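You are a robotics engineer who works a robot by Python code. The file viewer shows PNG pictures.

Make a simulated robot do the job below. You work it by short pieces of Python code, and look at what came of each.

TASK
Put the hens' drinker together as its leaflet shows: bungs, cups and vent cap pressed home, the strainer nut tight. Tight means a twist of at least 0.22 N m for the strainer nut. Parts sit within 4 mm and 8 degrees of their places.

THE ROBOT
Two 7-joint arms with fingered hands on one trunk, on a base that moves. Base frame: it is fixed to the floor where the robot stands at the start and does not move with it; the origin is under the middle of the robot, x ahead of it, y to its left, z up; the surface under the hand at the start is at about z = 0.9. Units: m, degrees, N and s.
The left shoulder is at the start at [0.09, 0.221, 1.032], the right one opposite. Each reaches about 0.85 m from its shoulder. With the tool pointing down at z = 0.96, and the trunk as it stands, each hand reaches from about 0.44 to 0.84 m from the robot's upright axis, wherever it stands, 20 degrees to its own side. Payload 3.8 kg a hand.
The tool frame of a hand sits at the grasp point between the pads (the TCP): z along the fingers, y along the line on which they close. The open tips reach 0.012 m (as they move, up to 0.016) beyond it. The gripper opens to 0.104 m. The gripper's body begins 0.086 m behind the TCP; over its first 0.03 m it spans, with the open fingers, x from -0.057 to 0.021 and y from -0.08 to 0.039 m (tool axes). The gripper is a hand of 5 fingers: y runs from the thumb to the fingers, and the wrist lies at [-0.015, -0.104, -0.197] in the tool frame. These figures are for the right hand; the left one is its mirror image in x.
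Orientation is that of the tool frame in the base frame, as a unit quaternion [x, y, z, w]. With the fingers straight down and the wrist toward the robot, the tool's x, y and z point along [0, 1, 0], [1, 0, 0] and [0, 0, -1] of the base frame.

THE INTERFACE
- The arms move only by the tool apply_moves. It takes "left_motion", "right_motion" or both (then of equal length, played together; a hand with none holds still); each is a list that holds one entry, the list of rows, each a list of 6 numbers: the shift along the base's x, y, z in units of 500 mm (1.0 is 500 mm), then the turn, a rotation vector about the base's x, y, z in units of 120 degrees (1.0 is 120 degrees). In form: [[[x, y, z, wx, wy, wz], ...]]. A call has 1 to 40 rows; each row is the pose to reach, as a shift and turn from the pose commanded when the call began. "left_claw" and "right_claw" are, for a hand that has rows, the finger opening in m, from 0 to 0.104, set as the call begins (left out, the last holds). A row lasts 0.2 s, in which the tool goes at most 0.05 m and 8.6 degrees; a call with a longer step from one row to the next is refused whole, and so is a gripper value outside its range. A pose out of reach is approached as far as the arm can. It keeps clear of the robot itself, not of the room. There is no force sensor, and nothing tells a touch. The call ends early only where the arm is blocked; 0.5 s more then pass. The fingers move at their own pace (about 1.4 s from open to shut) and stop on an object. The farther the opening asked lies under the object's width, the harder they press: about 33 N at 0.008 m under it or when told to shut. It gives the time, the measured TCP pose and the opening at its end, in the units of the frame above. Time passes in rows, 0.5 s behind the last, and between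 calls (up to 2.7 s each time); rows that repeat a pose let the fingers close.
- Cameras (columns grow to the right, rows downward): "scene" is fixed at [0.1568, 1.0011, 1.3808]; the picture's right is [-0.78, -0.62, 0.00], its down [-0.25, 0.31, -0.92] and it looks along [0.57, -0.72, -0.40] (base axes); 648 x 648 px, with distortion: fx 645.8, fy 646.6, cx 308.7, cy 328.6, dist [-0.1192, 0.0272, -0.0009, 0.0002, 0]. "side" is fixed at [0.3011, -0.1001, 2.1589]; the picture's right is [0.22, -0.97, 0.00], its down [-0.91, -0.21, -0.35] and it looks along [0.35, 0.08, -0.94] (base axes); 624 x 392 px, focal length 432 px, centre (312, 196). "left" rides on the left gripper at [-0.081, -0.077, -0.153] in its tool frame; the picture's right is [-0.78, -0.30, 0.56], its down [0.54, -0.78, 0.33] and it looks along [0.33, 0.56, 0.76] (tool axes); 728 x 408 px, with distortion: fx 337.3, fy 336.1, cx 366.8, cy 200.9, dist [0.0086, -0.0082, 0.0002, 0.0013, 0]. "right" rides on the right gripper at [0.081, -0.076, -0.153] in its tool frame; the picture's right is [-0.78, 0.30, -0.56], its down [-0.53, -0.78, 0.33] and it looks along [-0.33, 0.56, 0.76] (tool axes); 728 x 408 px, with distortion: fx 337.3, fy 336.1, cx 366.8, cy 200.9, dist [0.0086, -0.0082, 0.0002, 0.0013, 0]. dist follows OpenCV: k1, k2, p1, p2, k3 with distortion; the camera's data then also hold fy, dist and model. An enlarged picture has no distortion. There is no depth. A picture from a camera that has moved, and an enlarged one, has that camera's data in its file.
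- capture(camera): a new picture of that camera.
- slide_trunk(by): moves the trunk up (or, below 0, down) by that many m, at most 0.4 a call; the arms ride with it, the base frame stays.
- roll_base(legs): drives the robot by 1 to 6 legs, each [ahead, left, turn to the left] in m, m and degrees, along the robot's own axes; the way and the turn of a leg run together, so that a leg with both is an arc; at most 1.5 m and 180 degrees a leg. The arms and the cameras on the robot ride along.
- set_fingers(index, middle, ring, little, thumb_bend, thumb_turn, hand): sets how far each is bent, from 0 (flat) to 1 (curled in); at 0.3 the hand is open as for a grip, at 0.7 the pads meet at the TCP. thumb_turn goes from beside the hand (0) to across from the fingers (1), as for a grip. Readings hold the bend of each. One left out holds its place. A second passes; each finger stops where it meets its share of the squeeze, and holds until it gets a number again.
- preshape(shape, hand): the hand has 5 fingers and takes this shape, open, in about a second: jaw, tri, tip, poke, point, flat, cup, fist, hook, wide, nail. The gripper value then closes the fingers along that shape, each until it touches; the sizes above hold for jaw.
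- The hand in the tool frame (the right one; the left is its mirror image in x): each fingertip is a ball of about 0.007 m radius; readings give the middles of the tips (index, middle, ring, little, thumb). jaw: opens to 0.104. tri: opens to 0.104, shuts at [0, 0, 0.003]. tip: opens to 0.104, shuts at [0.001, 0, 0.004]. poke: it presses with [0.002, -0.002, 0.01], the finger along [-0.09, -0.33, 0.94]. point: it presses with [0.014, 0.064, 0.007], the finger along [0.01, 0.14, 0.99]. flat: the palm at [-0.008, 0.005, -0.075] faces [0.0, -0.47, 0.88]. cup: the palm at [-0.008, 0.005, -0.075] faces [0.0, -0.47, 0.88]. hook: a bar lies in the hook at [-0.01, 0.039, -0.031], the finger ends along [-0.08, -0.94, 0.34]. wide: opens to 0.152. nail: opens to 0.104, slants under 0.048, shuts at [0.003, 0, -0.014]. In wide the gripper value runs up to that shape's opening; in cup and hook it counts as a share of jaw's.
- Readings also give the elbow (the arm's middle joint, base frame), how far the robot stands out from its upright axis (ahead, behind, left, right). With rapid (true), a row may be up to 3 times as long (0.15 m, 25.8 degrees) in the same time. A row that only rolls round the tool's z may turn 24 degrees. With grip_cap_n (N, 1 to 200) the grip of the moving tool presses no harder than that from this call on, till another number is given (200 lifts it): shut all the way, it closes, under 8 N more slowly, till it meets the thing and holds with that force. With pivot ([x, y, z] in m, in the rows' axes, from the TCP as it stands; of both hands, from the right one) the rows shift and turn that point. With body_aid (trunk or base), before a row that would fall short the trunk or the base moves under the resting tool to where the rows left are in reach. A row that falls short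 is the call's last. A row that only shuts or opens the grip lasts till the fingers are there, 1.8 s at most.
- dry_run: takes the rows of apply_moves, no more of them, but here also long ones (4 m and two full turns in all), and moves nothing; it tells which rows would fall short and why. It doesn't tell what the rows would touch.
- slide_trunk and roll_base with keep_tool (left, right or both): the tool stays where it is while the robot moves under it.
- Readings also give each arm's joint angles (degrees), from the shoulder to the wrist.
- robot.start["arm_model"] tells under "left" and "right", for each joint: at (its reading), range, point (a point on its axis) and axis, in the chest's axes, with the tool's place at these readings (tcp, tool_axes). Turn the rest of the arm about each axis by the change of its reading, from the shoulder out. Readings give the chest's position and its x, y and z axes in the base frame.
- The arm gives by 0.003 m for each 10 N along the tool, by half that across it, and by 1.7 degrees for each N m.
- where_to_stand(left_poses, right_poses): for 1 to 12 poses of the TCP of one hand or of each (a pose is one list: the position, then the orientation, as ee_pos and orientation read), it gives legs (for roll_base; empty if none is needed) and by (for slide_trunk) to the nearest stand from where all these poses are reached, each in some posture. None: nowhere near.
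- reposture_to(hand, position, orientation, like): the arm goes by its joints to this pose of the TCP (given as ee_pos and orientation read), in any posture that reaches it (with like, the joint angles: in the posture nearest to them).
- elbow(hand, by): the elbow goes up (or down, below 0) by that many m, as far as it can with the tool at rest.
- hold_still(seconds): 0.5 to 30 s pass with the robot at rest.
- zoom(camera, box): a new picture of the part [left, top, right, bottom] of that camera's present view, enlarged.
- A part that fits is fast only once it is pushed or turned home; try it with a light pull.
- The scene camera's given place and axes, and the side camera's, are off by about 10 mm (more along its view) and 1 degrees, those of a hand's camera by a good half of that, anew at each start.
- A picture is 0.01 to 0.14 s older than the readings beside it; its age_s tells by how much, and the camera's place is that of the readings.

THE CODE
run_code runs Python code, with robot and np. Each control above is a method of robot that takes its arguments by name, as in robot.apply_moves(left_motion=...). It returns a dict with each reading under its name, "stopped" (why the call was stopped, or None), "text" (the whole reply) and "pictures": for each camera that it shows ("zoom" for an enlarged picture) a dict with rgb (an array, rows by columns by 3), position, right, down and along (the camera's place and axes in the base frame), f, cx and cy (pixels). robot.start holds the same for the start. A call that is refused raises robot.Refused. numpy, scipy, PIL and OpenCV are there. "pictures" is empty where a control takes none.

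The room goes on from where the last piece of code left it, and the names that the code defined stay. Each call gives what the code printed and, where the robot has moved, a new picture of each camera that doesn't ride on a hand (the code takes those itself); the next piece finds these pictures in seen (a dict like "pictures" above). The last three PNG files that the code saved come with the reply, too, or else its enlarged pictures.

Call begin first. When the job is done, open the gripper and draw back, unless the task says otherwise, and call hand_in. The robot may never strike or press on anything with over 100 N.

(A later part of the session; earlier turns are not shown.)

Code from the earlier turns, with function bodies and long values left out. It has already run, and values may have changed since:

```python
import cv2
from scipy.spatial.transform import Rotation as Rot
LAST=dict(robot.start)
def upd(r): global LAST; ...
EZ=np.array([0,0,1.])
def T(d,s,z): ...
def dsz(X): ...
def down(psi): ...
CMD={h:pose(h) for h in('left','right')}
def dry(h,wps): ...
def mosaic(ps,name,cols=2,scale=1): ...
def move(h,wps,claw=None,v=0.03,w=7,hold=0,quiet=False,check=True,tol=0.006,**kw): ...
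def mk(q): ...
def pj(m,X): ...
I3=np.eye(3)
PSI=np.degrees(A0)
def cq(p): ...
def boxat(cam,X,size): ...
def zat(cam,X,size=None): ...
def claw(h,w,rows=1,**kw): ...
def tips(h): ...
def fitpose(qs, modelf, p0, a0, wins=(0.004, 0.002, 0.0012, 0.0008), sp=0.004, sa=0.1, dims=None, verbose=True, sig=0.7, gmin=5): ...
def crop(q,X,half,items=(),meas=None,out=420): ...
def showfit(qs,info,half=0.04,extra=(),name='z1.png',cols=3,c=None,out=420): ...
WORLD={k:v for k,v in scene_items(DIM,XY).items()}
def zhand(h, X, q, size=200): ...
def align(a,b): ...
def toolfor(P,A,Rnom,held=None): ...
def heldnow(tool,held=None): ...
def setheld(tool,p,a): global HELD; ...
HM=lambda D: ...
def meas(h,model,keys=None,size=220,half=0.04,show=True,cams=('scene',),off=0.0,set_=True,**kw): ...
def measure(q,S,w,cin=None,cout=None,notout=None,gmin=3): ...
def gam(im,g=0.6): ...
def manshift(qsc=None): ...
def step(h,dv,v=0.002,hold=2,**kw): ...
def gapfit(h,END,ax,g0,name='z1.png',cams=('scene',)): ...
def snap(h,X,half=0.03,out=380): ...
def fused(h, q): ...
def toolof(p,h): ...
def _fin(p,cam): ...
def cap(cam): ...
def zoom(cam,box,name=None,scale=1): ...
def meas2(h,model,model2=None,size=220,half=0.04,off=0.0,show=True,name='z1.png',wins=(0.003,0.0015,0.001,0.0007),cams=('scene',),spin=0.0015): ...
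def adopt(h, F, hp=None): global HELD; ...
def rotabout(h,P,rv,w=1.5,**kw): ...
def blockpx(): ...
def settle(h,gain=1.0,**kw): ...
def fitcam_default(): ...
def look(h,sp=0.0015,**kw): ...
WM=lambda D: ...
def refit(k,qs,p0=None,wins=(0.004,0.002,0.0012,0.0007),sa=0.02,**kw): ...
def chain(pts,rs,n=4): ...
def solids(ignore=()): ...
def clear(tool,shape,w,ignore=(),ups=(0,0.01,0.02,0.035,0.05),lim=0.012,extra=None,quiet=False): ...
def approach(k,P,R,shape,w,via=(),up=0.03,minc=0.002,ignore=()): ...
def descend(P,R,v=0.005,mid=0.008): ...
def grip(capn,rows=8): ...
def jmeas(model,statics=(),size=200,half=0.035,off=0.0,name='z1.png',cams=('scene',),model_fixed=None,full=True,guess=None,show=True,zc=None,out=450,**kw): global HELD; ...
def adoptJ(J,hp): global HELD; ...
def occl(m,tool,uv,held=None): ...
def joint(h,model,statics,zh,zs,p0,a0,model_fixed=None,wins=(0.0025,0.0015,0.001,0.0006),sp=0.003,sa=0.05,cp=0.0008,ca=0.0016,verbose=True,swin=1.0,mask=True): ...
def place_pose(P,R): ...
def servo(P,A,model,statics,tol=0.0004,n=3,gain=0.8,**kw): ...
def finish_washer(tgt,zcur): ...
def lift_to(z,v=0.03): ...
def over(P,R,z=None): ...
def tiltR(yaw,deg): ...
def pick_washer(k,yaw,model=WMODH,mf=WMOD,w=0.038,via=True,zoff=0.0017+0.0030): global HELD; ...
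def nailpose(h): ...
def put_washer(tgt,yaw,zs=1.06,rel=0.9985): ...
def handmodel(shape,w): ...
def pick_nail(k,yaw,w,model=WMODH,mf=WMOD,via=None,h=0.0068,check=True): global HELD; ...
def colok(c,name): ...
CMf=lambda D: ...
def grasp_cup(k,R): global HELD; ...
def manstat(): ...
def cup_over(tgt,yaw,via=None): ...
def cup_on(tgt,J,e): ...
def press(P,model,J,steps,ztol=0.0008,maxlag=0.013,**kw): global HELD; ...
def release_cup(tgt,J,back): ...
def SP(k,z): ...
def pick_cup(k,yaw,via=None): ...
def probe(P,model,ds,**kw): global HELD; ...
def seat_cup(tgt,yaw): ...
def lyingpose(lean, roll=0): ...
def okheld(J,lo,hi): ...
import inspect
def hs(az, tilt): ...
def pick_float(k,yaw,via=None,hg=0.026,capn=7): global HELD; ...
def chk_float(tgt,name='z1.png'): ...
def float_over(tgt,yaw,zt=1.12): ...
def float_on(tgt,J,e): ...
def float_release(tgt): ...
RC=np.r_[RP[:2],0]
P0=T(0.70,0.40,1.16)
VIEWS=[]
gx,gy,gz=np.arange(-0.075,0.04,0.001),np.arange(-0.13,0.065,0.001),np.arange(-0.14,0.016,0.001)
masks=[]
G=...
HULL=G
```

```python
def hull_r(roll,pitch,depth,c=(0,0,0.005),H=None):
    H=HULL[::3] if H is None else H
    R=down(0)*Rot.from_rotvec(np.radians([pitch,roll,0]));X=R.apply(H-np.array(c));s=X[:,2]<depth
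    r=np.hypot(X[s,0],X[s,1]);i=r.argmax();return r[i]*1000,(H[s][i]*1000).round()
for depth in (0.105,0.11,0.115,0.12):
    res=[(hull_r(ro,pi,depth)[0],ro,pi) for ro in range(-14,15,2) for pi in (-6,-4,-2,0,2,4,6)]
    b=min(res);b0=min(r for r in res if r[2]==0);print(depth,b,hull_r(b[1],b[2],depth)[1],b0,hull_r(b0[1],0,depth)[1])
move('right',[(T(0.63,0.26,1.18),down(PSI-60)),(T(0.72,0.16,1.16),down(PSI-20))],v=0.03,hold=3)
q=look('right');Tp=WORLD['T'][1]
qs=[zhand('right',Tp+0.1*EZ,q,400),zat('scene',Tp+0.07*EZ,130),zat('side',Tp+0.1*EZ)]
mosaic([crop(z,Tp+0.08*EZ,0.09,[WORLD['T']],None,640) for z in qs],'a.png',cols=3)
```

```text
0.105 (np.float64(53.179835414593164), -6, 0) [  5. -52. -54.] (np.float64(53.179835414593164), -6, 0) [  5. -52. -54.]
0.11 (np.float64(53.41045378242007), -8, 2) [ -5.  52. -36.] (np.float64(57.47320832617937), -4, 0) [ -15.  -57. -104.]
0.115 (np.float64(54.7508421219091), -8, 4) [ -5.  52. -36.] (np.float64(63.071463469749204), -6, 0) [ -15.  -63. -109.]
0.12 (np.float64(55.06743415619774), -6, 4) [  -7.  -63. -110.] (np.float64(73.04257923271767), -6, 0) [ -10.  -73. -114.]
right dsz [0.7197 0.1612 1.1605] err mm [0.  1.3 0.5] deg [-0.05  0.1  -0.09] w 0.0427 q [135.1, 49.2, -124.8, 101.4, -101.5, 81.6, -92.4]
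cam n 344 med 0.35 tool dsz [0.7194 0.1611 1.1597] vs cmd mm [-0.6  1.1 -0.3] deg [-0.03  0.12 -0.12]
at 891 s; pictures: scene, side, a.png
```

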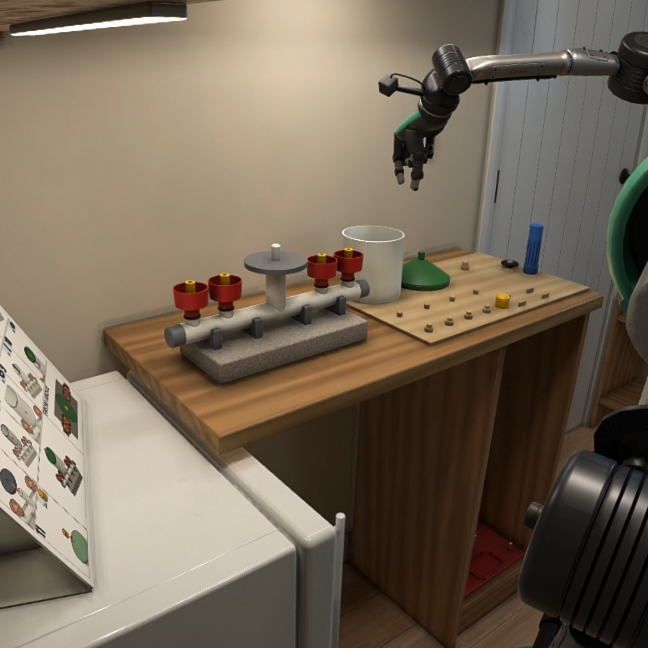

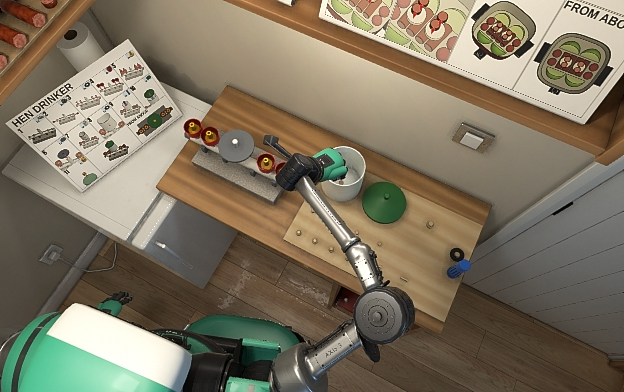

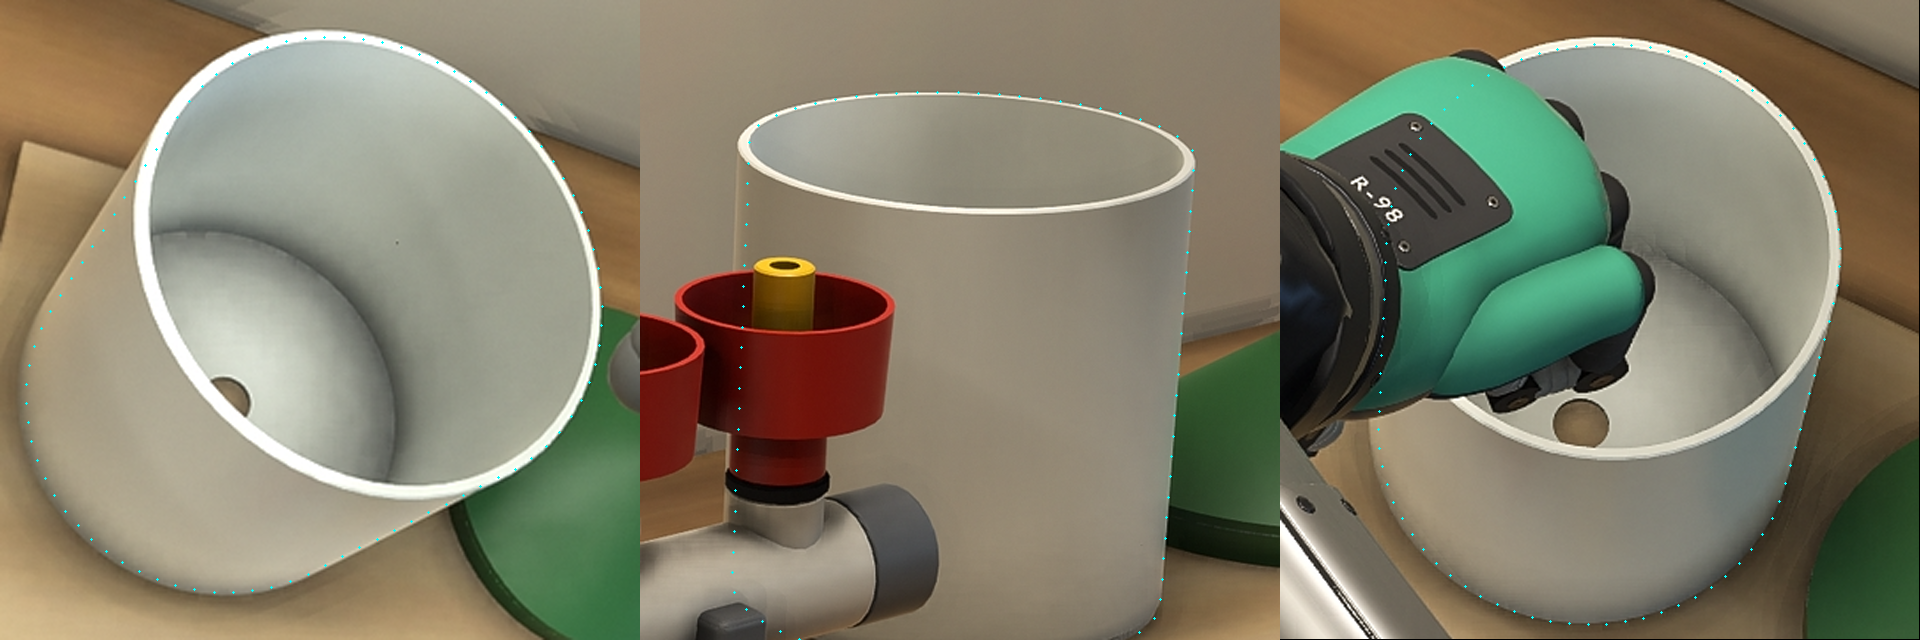

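```python
src=inspect.getsource(measure).replace("if cin: val&=ck(ci,cin)","if cin=='+': val&=ci.mean(-1)>co.mean(-1)+4\n    elif cin=='-': val&=ci.mean(-1)<co.mean(-1)-4\n    elif cin: val&=ck(ci,cin)")
exec(src)
def TMf(D): return [([(D['tr'],0.001),(D['tr'],D['th'])],None,None,None),([(D['tr'],D['th'])],'+',None,None),([(D['ti'],D['th'])],'-',None,None)]
F=fitpose(qs,TMf,Tp,EZ,dims=dict(tr=0.0625,th=0.1302,ti=0.060),sp=np.array([0.003,0.003,0.0002]),sa=0.002,wins=(0.003,0.002,0.001,0.0006))
TD=F[2]['dims'];TM=TMf(TD);WORLD['T']=(TM,F[0],I3)
hole=[([(0.008,0.003)],None,None,None),([(TD['ti'],0.003)],None,None,None)]
mosaic([crop(z,Tp+0.08*EZ,0.09,[WORLD['T'],(hole,F[0],I3,(255,0,0))],None,640) for z in qs],'a.png',cols=3)
zz=[zhand('right',F[0],q,90),zat('side',F[0],66)]
mosaic([crop(z,F[0],0.02,[(hole,F[0],I3,(255,0,0))],None,500) for z in zz],'b.png',cols=2)
```

```text
fit dsz [0.8201 0.1464 0.9092] axis [-0.0032  0.0009  1.    ] n [266, 261, 208] med 0.37 sd mm [0.1  0.11 0.14] deg [0. 0.] {'tr': 62.9, 'th': 129.7, 'ti': 59.9}
at 891 s; pictures: a.png, b.png
```

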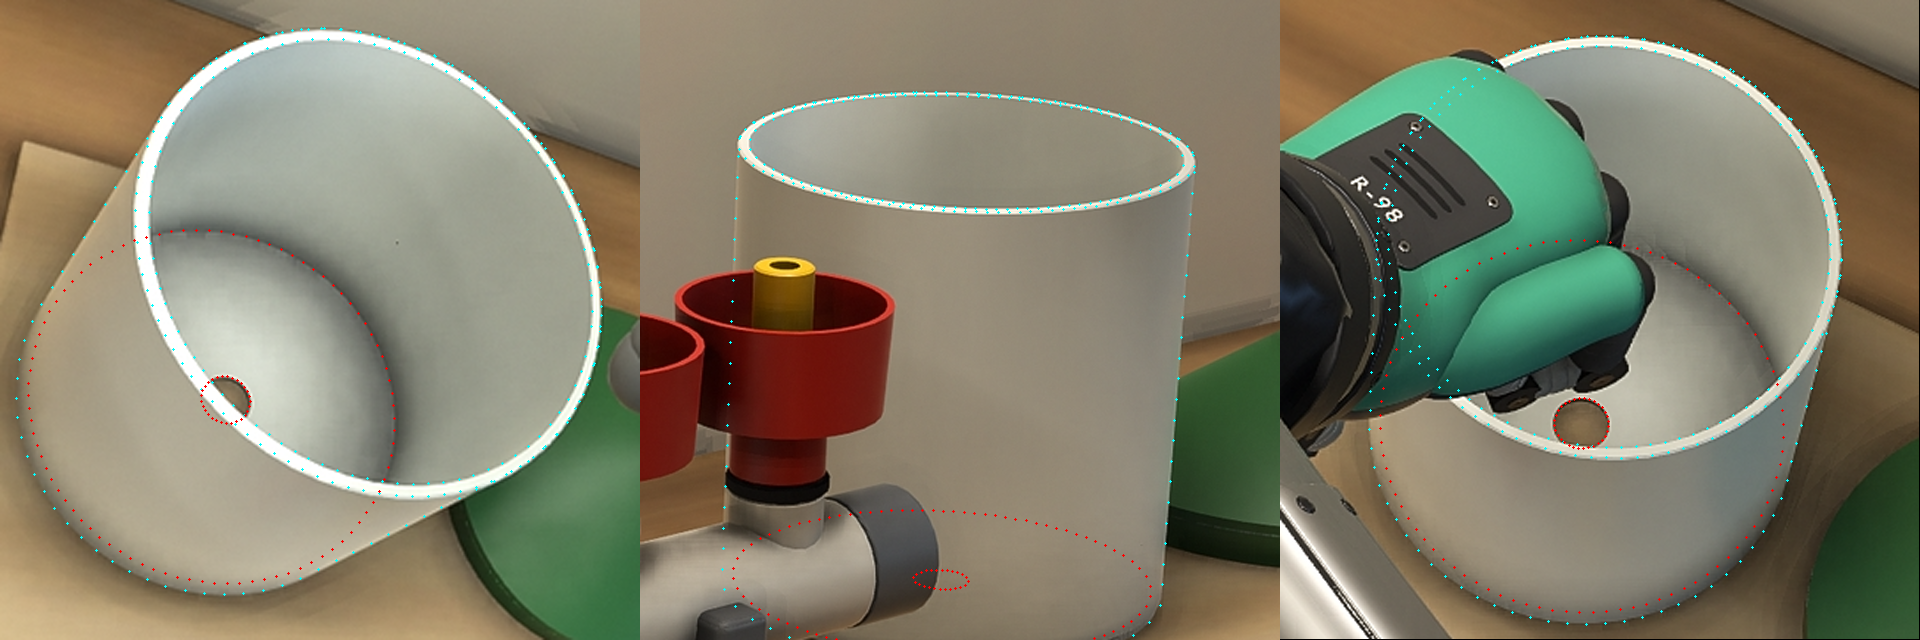

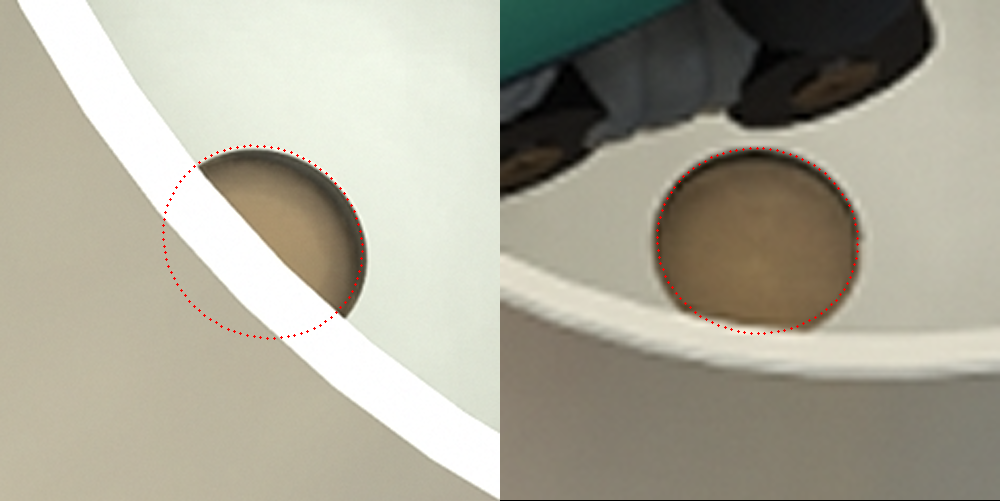

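```python
def TMf(D): return [([(D['tb'],0.0),(D['tr'],D['th'])],None,None,None),([(D['tr'],D['th'])],'+',None,None),([(D['ti'],D['th'])],'-',None,None)]
F=fitpose(qs,TMf,F[0],EZ,dims=dict(tb=0.062,tr=0.0629,th=0.1297,ti=0.060),sp=np.array([0.003,0.003,0.0002]),sa=0.002,wins=(0.002,0.001,0.0006))
TD=F[2]['dims'];TM=TMf(TD);WORLD['T']=(TM,F[0],I3)
upd(robot.preshape(shape='wide',hand='right'));claw('right',0.146,rows=3,grip_cap_n=14);print((tips('right')*1000).round(1).tolist())
RT=down(PSI-8);rim=WORLD['T'][1]+TD['th']*EZ;P=rim-RT.apply([-0.0015,0,-0.015])
move('right',[over(P,RT,1.12),(P+0.04*EZ,RT)],v=0.02,hold=3,quiet=True);q=settle('right')
q=descend(P,RT,mid=0.012)
zs=[zhand('right',rim,q,500),zat('scene',rim,150)]
mosaic([gam(crop(z,rim,0.1,[WORLD['T']],None,700),0.7) for z in zs],'a.png',cols=2)
```

```text
fit dsz [0.8199 0.1463 0.9092] axis [-0.002   0.0013  1.    ] n [264, 261, 209] med 0.41 sd mm [0.12 0.11 0.14] deg [0.  0.1] {'tb': 62.5, 'tr': 63.0, 'th': 129.6, 'ti': 59.9}
[[5.0, 79.9, -11.7], [-11.0, 81.3, -11.2], [-27.2, 81.1, -15.6], [-45.1, 74.6, -34.4], [0.1, -80.8, -12.3]]
cam n 267 med 0.37 tool dsz [0.8202 0.1485 1.0651] vs cmd mm [0.1 0.7 1.3] deg [-0.3   0.04 -0.31]
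cam n 204 med 0.36 tool dsz [0.8202 0.146  1.0357] vs cmd mm [ 0.1 -1.8 -0.2] deg [ 0.05 -0.18  0.18]
cam n 220 med 0.39 tool dsz [0.8199 0.1489 1.0233] vs cmd mm [-0.2  1.1 -0.5] deg [ 0.07 -0.22  0.15]
at grasp, off mm [-0.2  1.1 -0.5]
at 900 s; pictures: scene, side, a.png
```

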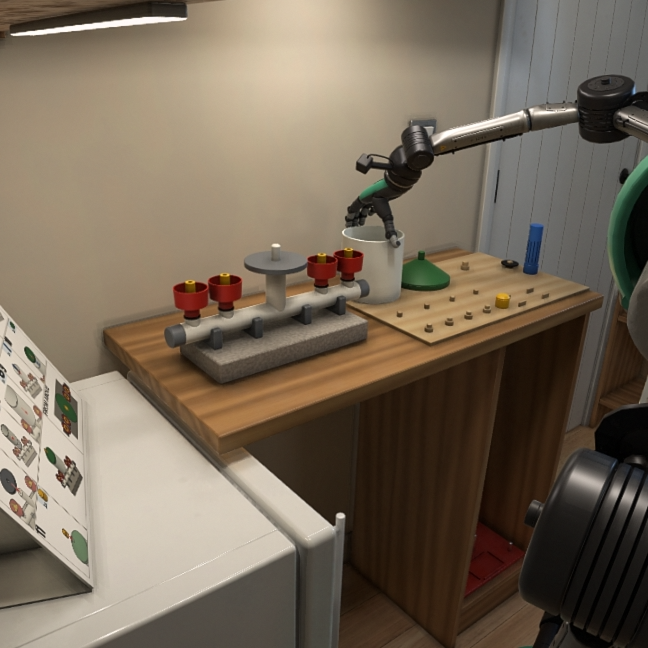

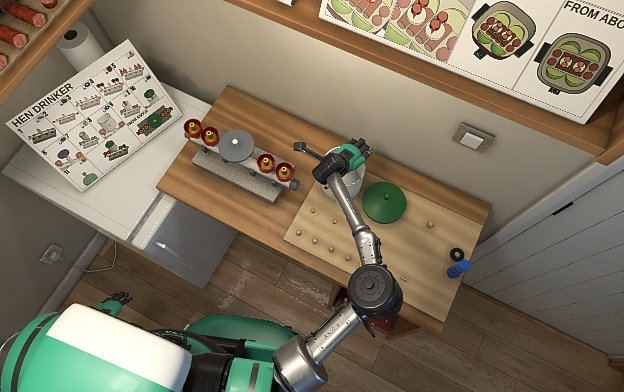

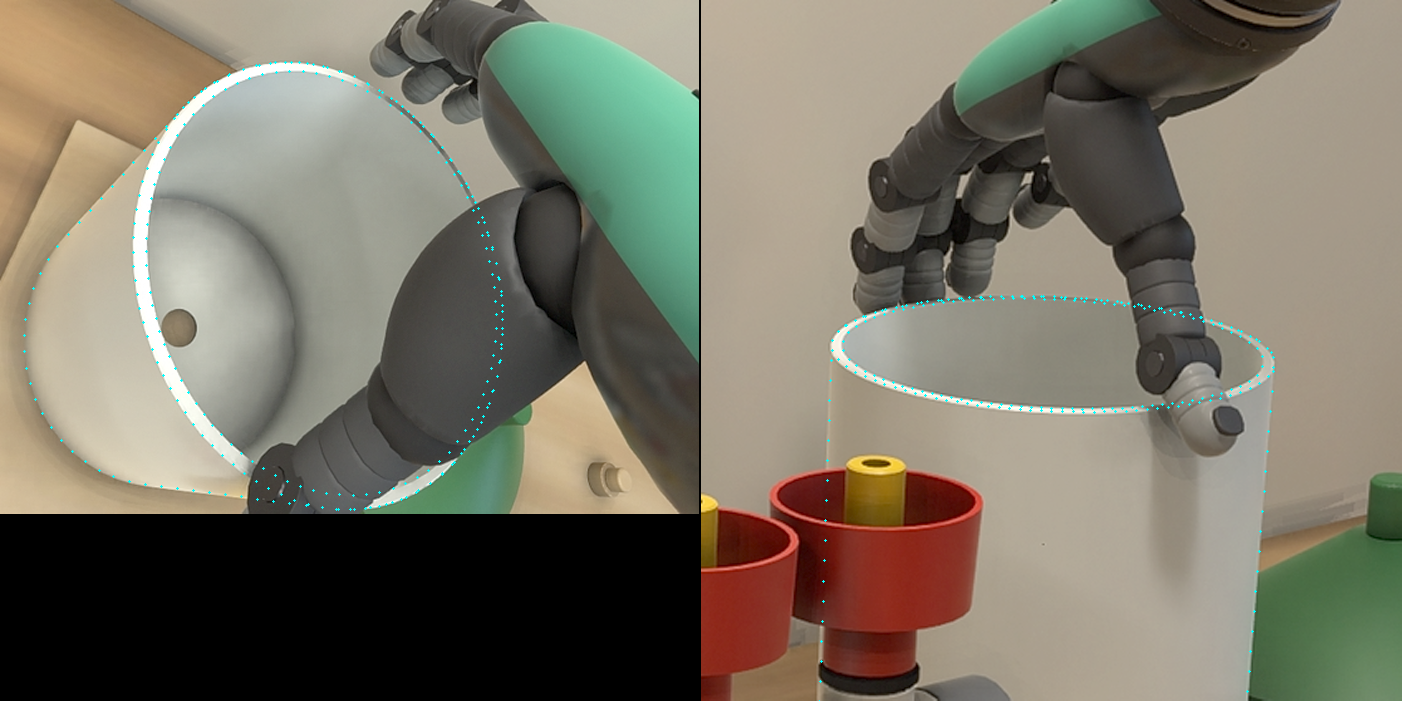

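```python
for w in (0.134,0.126,0.116):
    claw('right',w,rows=4,grip_cap_n=14);print(w,LAST['right_gripper_width'],(tips('right')*1000).round(1).tolist())
Tw=WORLD.pop('T');setheld(q['tool'],Tw[1],EZ)
TMH=TM+[([(0.0082,0.003)],'-',None,None)]
TK=dict(model_fixed=TM,off=0.065,zc=0.07,half=0.1,size=520,out=650)
def tmeas(name='z2.png',statics=(),sa=0.05,wins=(0.005,0.003,0.0015,0.001,0.0006),**kw):
    h='right';zf=cq(cap(h));p,a=heldnow(zf['tool'])
    zh=[cq(zoom(h,boxat(h,p+0.07*a,500))),zf];zs=[zat('scene',p+0.06*a,150)]
    st=[WORLD[k] for k in manstat()]
    J,hp=joint(h,TMH,st,zh,zs,p,a,model_fixed=TM,cp=0.0015,sa=sa,wins=wins,**kw)
    qs=J[2]['qs'];mosaic([gam(i,0.7) for i in showfit([qs[0],qs[2]],J[2],0.1,[s+((255,0,0),) for s in st],name=None,c=J[0]+0.06*J[1],out=750)],name,cols=2)
    return J,hp
step('right',0.007*EZ,v=0.0015,hold=4,quiet=True)
J,hp=tmeas('z1.png');HELD=hp
upd(robot.hold_still(seconds=4));print(LAST['right_gripper_width'],(tips('right')*1000).round(1).tolist())
J,hp=tmeas('z2.png')
```

```text
0.134 0.1278 [[6.2, 71.1, -3.7], [-11.1, 69.1, -1.7], [-27.8, 64.3, -2.5], [-43.3, 62.1, -22.6], [1.5, -72.7, -5.5]]
0.126 0.126 [[6.5, 69.8, -3.8], [-12.0, 68.2, -1.0], [-26.7, 64.7, -1.9], [-43.5, 59.8, -21.0], [0.9, -71.4, -4.7]]
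0.116 0.1207 [[7.0, 69.2, -2.7], [-11.3, 66.7, -1.6], [-27.6, 63.1, -1.8], [-43.5, 59.8, -21.0], [1.1, -68.1, -2.5]]
in hand mm [ -2.7  -0.1 114.1] [ 0.002  0.004 -1.   ]
J [0.8195 0.1473 0.9139] [ 0.   -0.01  1.  ] n [209, 199, 209] 31 med 0.55 0.31 sd [0.2  0.27 0.12] cam [1.1 0.2 0.9] inh [ -1.5   0.9 115.6] [-0.012 -0.006 -1.   ]
0.1209 [[5.4, 67.1, -3.2], [-11.3, 66.7, -1.6], [-27.4, 61.3, -0.7], [-43.5, 59.8, -21.0], [0.5, -69.6, -3.2]]
J [0.8191 0.1479 0.9137] [ 0.001 -0.012  1.   ] n [208, 200, 211] 32 med 0.57 0.3 sd [0.2  0.27 0.12] cam [1.1 0.3 0.9] inh [ -1.1   0.4 115.8] [-0.013 -0.005 -1.   ]
at 911 s; pictures: scene, side, z1.png, z2.png
```

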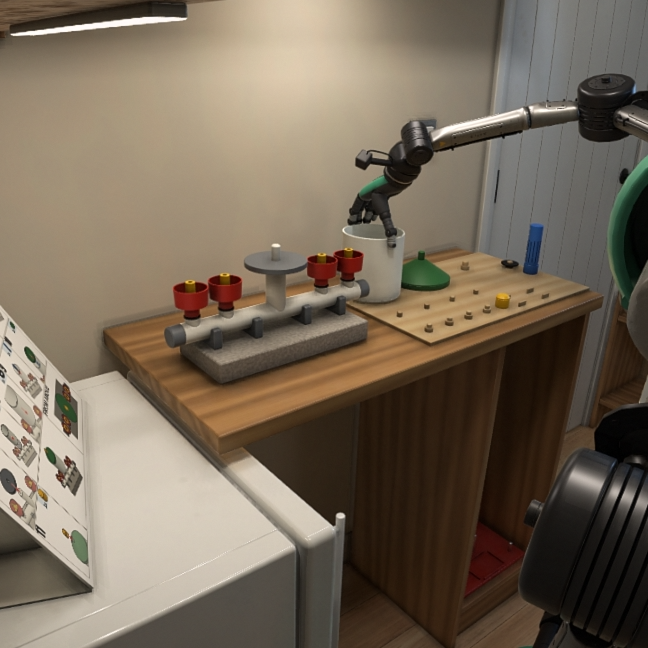

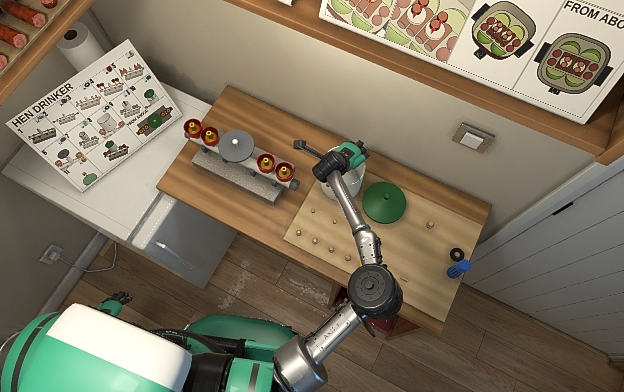

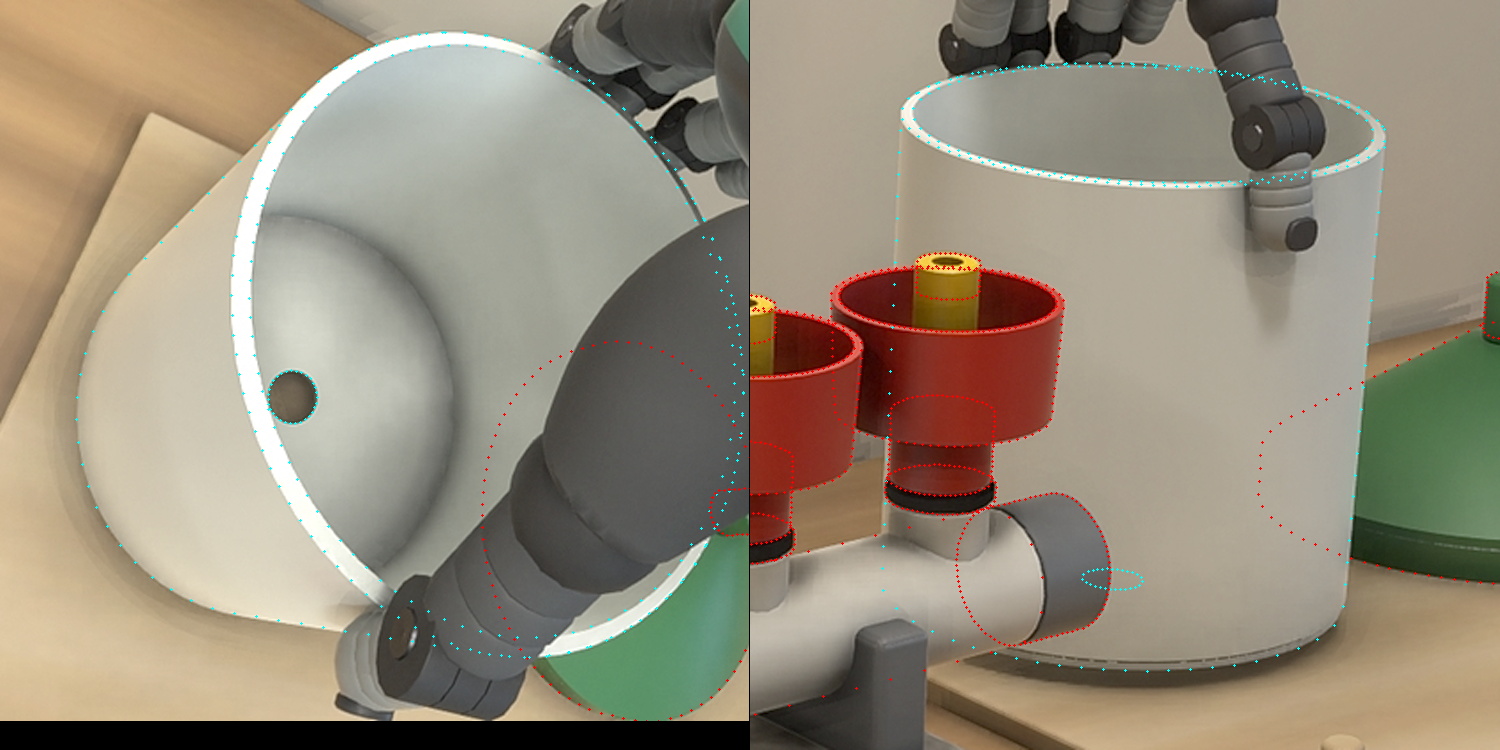

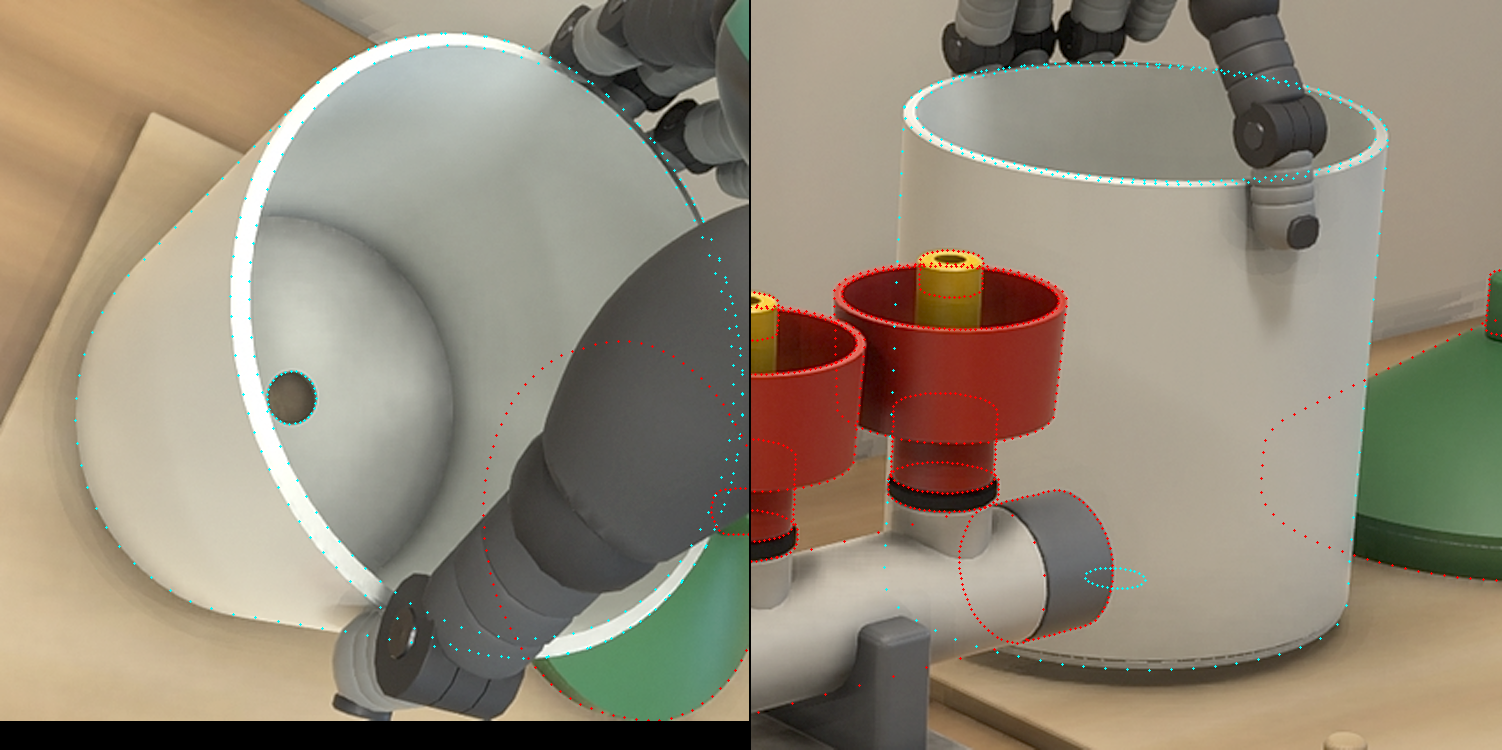

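```python
adoptJ(J,hp)
tp=toolfor(RC+1.097*EZ,EZ,down(PSI-8));R=CMD['right'][1]
move('right',[(CMD['right'][0]+0.03*EZ,R)],v=0.008,hold=0,quiet=True)
move('right',[(T(0.80,0.15,1.20),R),(T(0.76,0.27,1.225),tp[1]),(tp[0]+0.008*EZ,tp[1])],v=0.016,w=4,hold=1)
assert LAST['right_gripper_width']>0.117
move('right',tp,v=0.003,hold=4,quiet=True)
J,hp=tmeas();print(dsz(J[0]-RC)*1000,(tips('right')[[0,1,4]]*1000).round(1).tolist())
```

```text
right dsz [0.7268 0.4485 1.2238] err mm [-0.2 -0.9  3. ] deg [ 0.15 -0.31 -0.38] w 0.12 q [118.8, -4.3, -108.9, 40.0, -92.8, 84.7, -110.3]
J [0.7263 0.4472 1.0983] [-0.004  0.     1.   ] n [201, 189, 207] 469 med 0.6 0.33 sd [0.19 0.19 0.08] cam [ 0.2  0.7 -0. ] inh [ -1.8   0.2 116. ] [-0.008 -0.003 -1.   ]
[   0.0979    0.3514 1098.2586] [[6.0, 66.6, -2.7], [-11.7, 67.1, 0.7], [0.5, -69.6, -3.2]]
at 920 s; pictures: scene, side, z2.png
```

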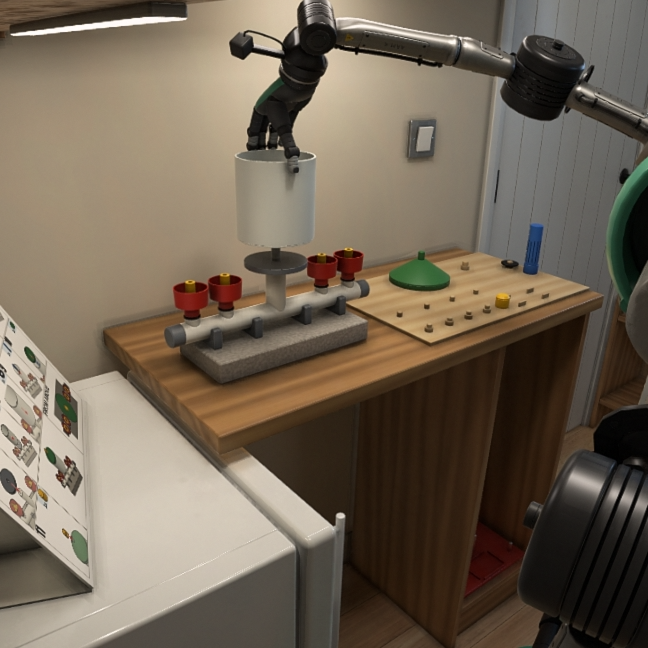

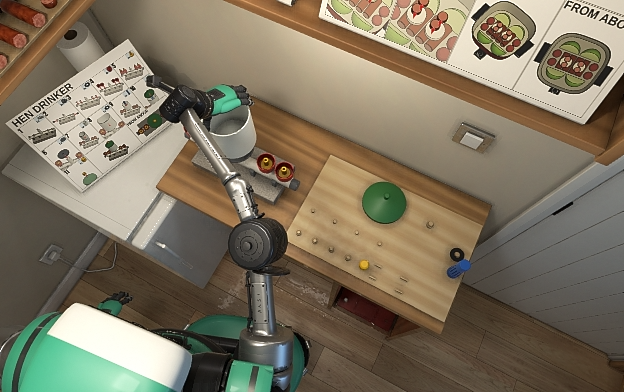

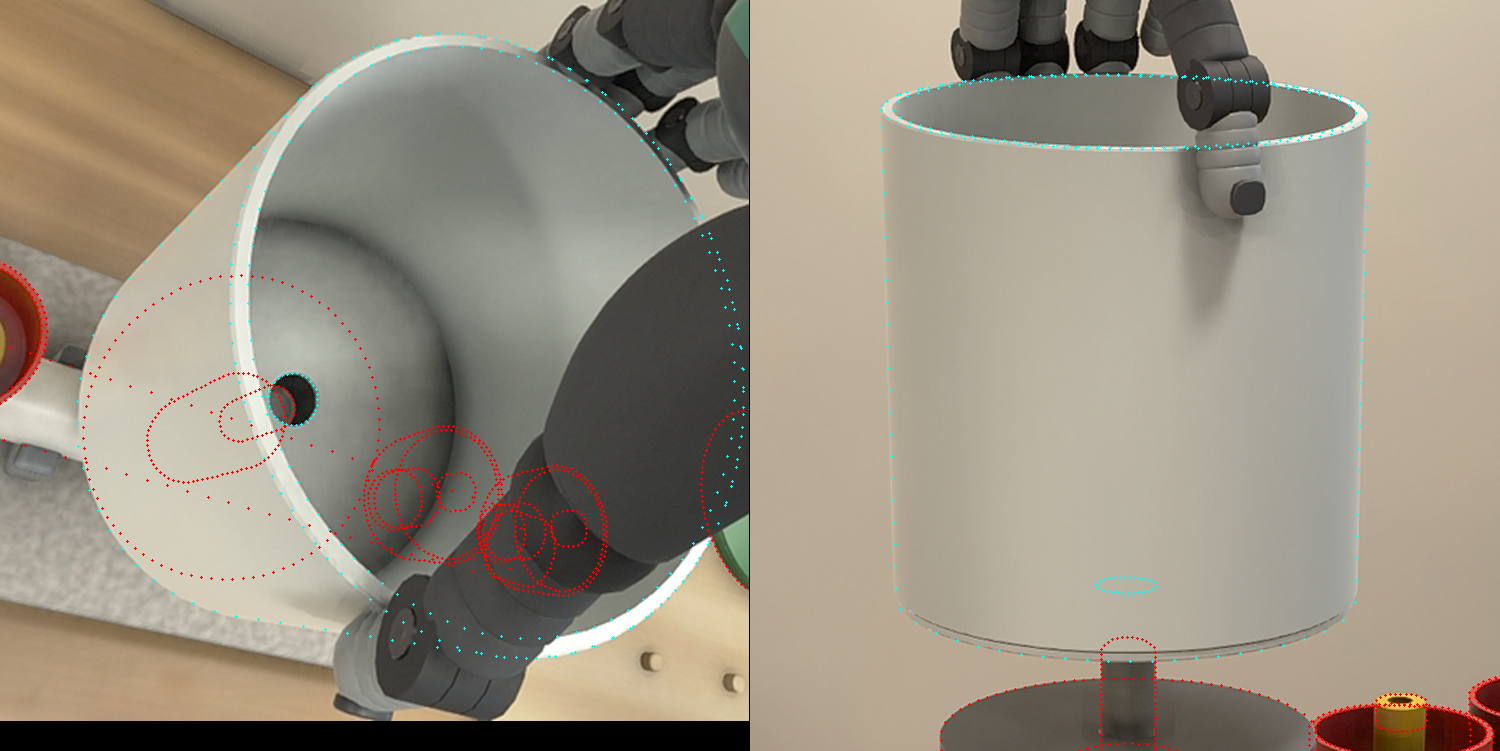

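```python
adoptJ(J,hp)
step('right',RC+1.0875*EZ-J[0],v=0.002,hold=4,quiet=True)
for i in range(3):
    J,hp=tmeas('z1.png',sa=0.02,wins=(0.003,0.0015,0.001,0.0006));adoptJ(J,hp);o=J[0]-RC-1.0875*EZ;print(dsz(o)*1000)
    if np.hypot(*o[:2])<0.0007: break
    step('right',-0.6*o,v=0.001,hold=4,quiet=True)
assert np.hypot(*o[:2])<0.0012
o[2]=0
step('right',-0.5*o-(J[0][2]-1.080)*EZ,v=0.001,hold=4,quiet=True)
J,hp=tmeas('z2.png');print(dsz(J[0]-RC)*1000,'lag',dsz(J[2]['tool'][0]-CMD['right'][0])*1000)
```

```text
J [0.7269 0.4473 1.0865] [-0.003  0.002  1.   ] n [202, 190, 205] 473 med 0.5 0.36 sd [0.19 0.18 0.08] cam [1.1 0.4 2. ] inh [ -1.9   0.2 116. ] [-0.007 -0.004 -1.   ]
[ 0.7023  0.5357 -0.9588]
J [0.7267 0.4468 1.0874] [-0.003  0.001  1.   ] n [205, 189, 204] 478 med 0.5 0.33 sd [0.19 0.18 0.08] cam [ 1.   0.3 -0.5] inh [ -1.9   0.3 116. ] [-0.007 -0.004 -1.   ]
[ 0.5431  0.0065 -0.0757]
J [0.7262 0.4464 1.0801] [-0.004  0.001  1.   ] n [204, 190, 206] 467 med 0.54 0.33 sd [0.19 0.18 0.08] cam [ 0.3 -1.   1.5] inh [ -1.9   0.3 116. ] [-0.007 -0.004 -1.   ]
[  -0.0278   -0.4434 1080.117 ] lag [-0.3872 -0.5141  0.0816]
at 926 s; pictures: scene, side, z1.png, z2.png
```

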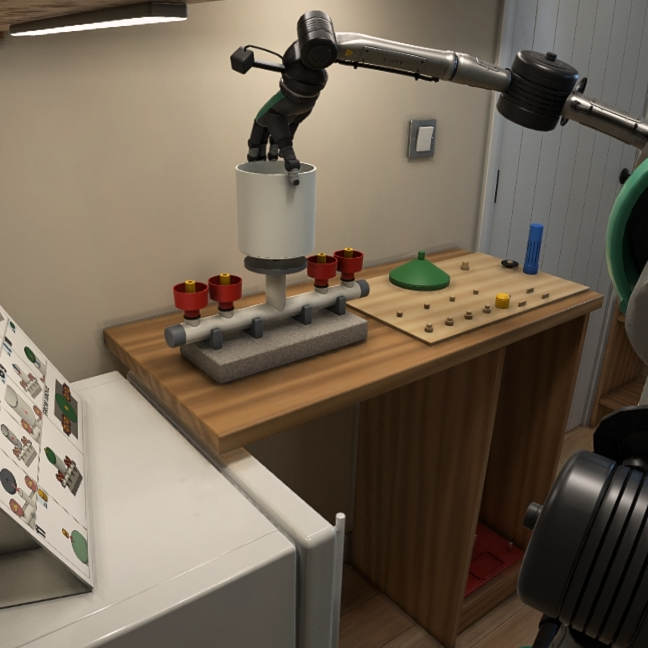

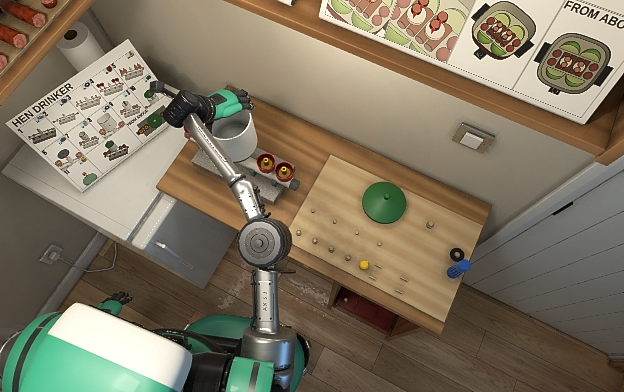

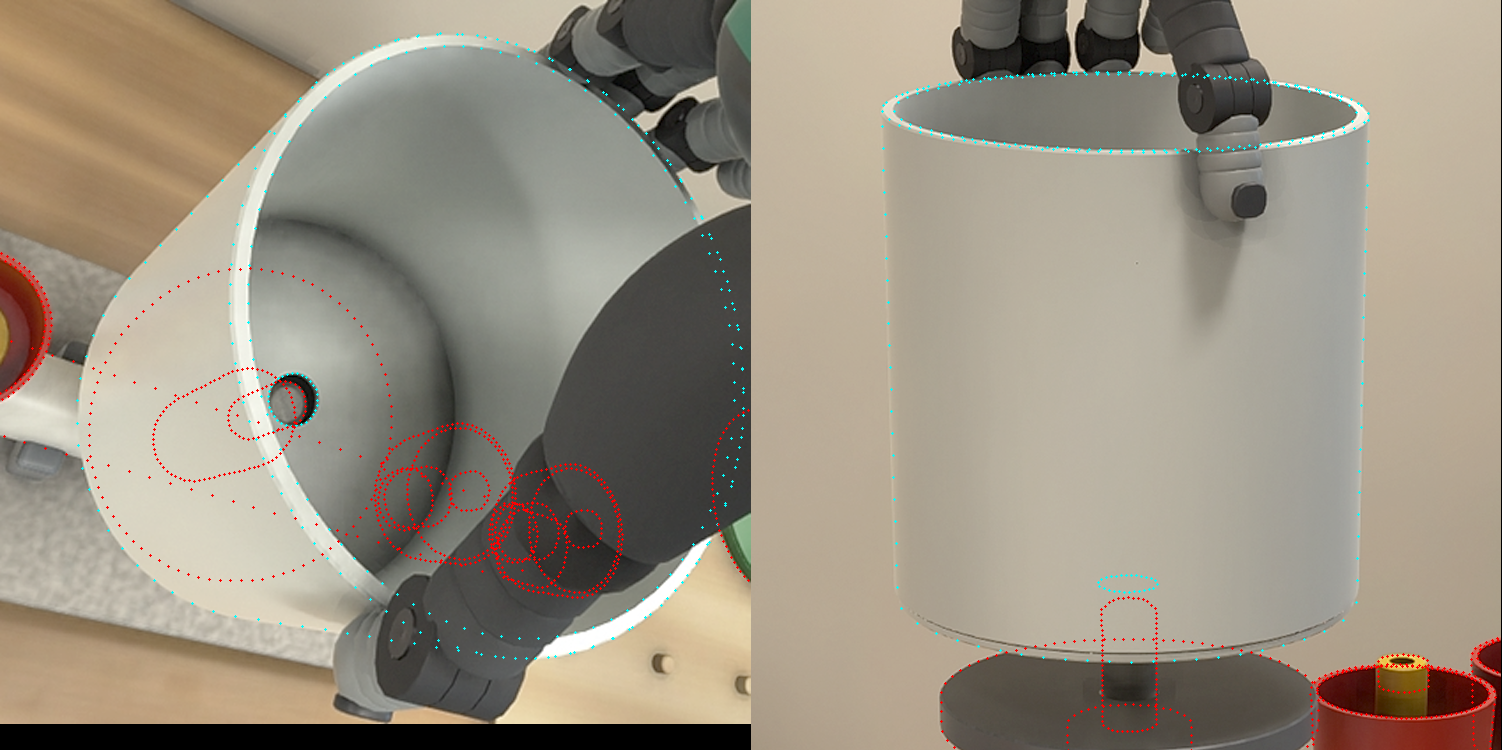

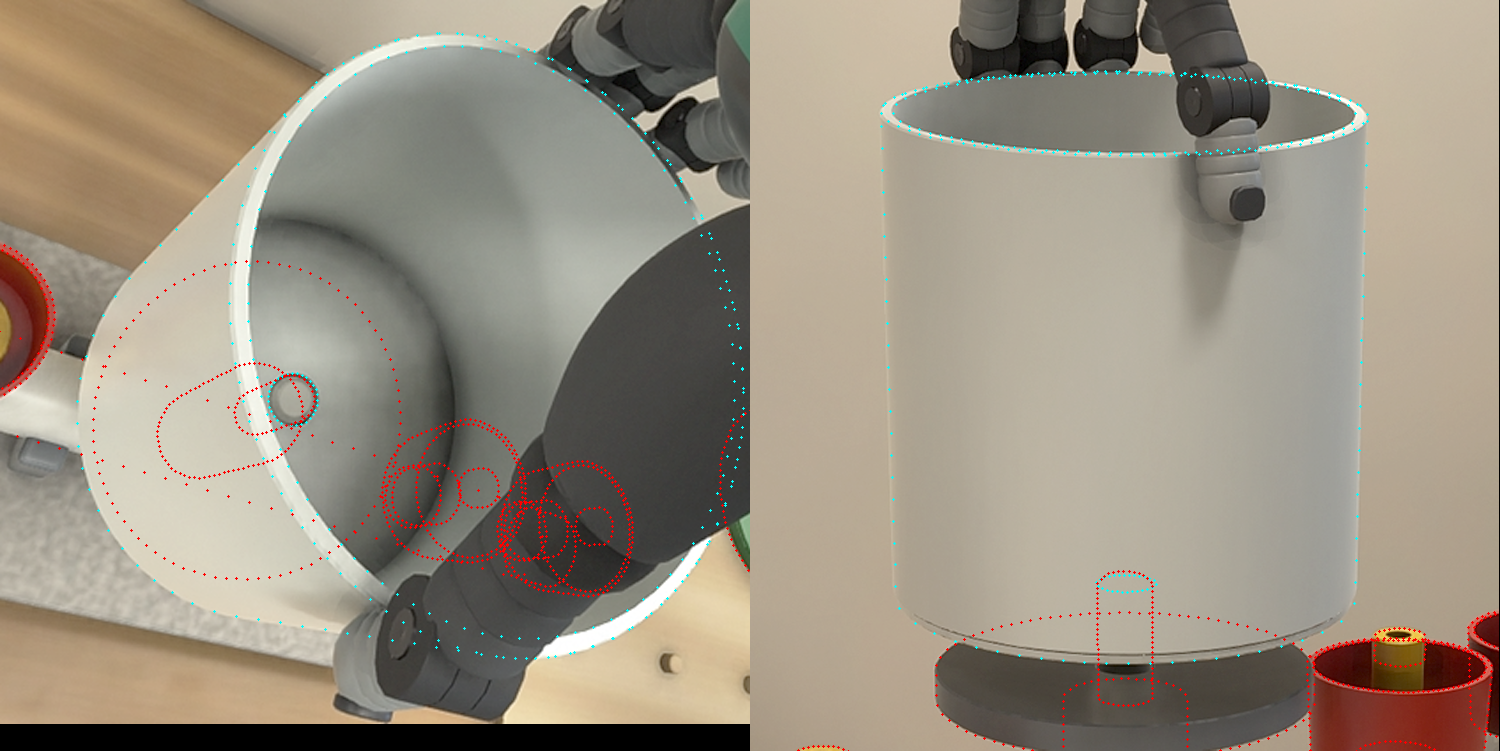

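```python
o=J[0]-RC;o[2]=0
step('right',-0.5*o-(J[0][2]-1.0595)*EZ,v=0.0018,hold=4,quiet=True)
J,hp=tmeas('z2.png');print(dsz(J[0]-RC)*1000,'lag',dsz(J[2]['tool'][0]-CMD['right'][0])*1000)
assert J[0][2]<1.062
claw('right',0.136,rows=4);claw('right',0.146,rows=3)
step('right',0.04*EZ,v=0.005,hold=3,quiet=True)
q=look('right');p=RC+1.0596*EZ
qs=[zhand('right',p+0.08*EZ,q,450),zat('scene',p+0.06*EZ,150)]
F=fitpose(qs,TM,p,EZ,sa=0.03,wins=(0.003,0.002,0.001,0.0006));showfit(qs,F[2],0.1,out=700,c=p+0.06*EZ,extra=[WORLD['R']+((255,0,0),)])
WORLD['T']=(TM,F[0],I3)
```

```text
J [0.726  0.4468 1.0605] [-0.003  0.002  1.   ] n [183, 181, 217] 473 med 0.54 0.33 sd [0.19 0.18 0.08] cam [ 0.2  0.3 -1. ] inh [ -2.    0.3 115.9] [-0.007 -0.004 -1.   ]
[  -0.2382   -0.0571 1060.4861] lag [-0.5414 -0.186   1.0054]
cam n 282 med 0.38 tool dsz [0.726  0.4493 1.2154] vs cmd mm [-0.7 -0.6 -0. ] deg [-0.02  0.03  0.02]
fit dsz [0.7262 0.4469 1.0605] axis [ 0.0003 -0.0005  1.    ] n [189, 237] med 0.45 sd mm [0.12 0.1  0.05] deg [0.  0.1] {}
at 934 s; pictures: scene, side, z2.png, z1.png
```

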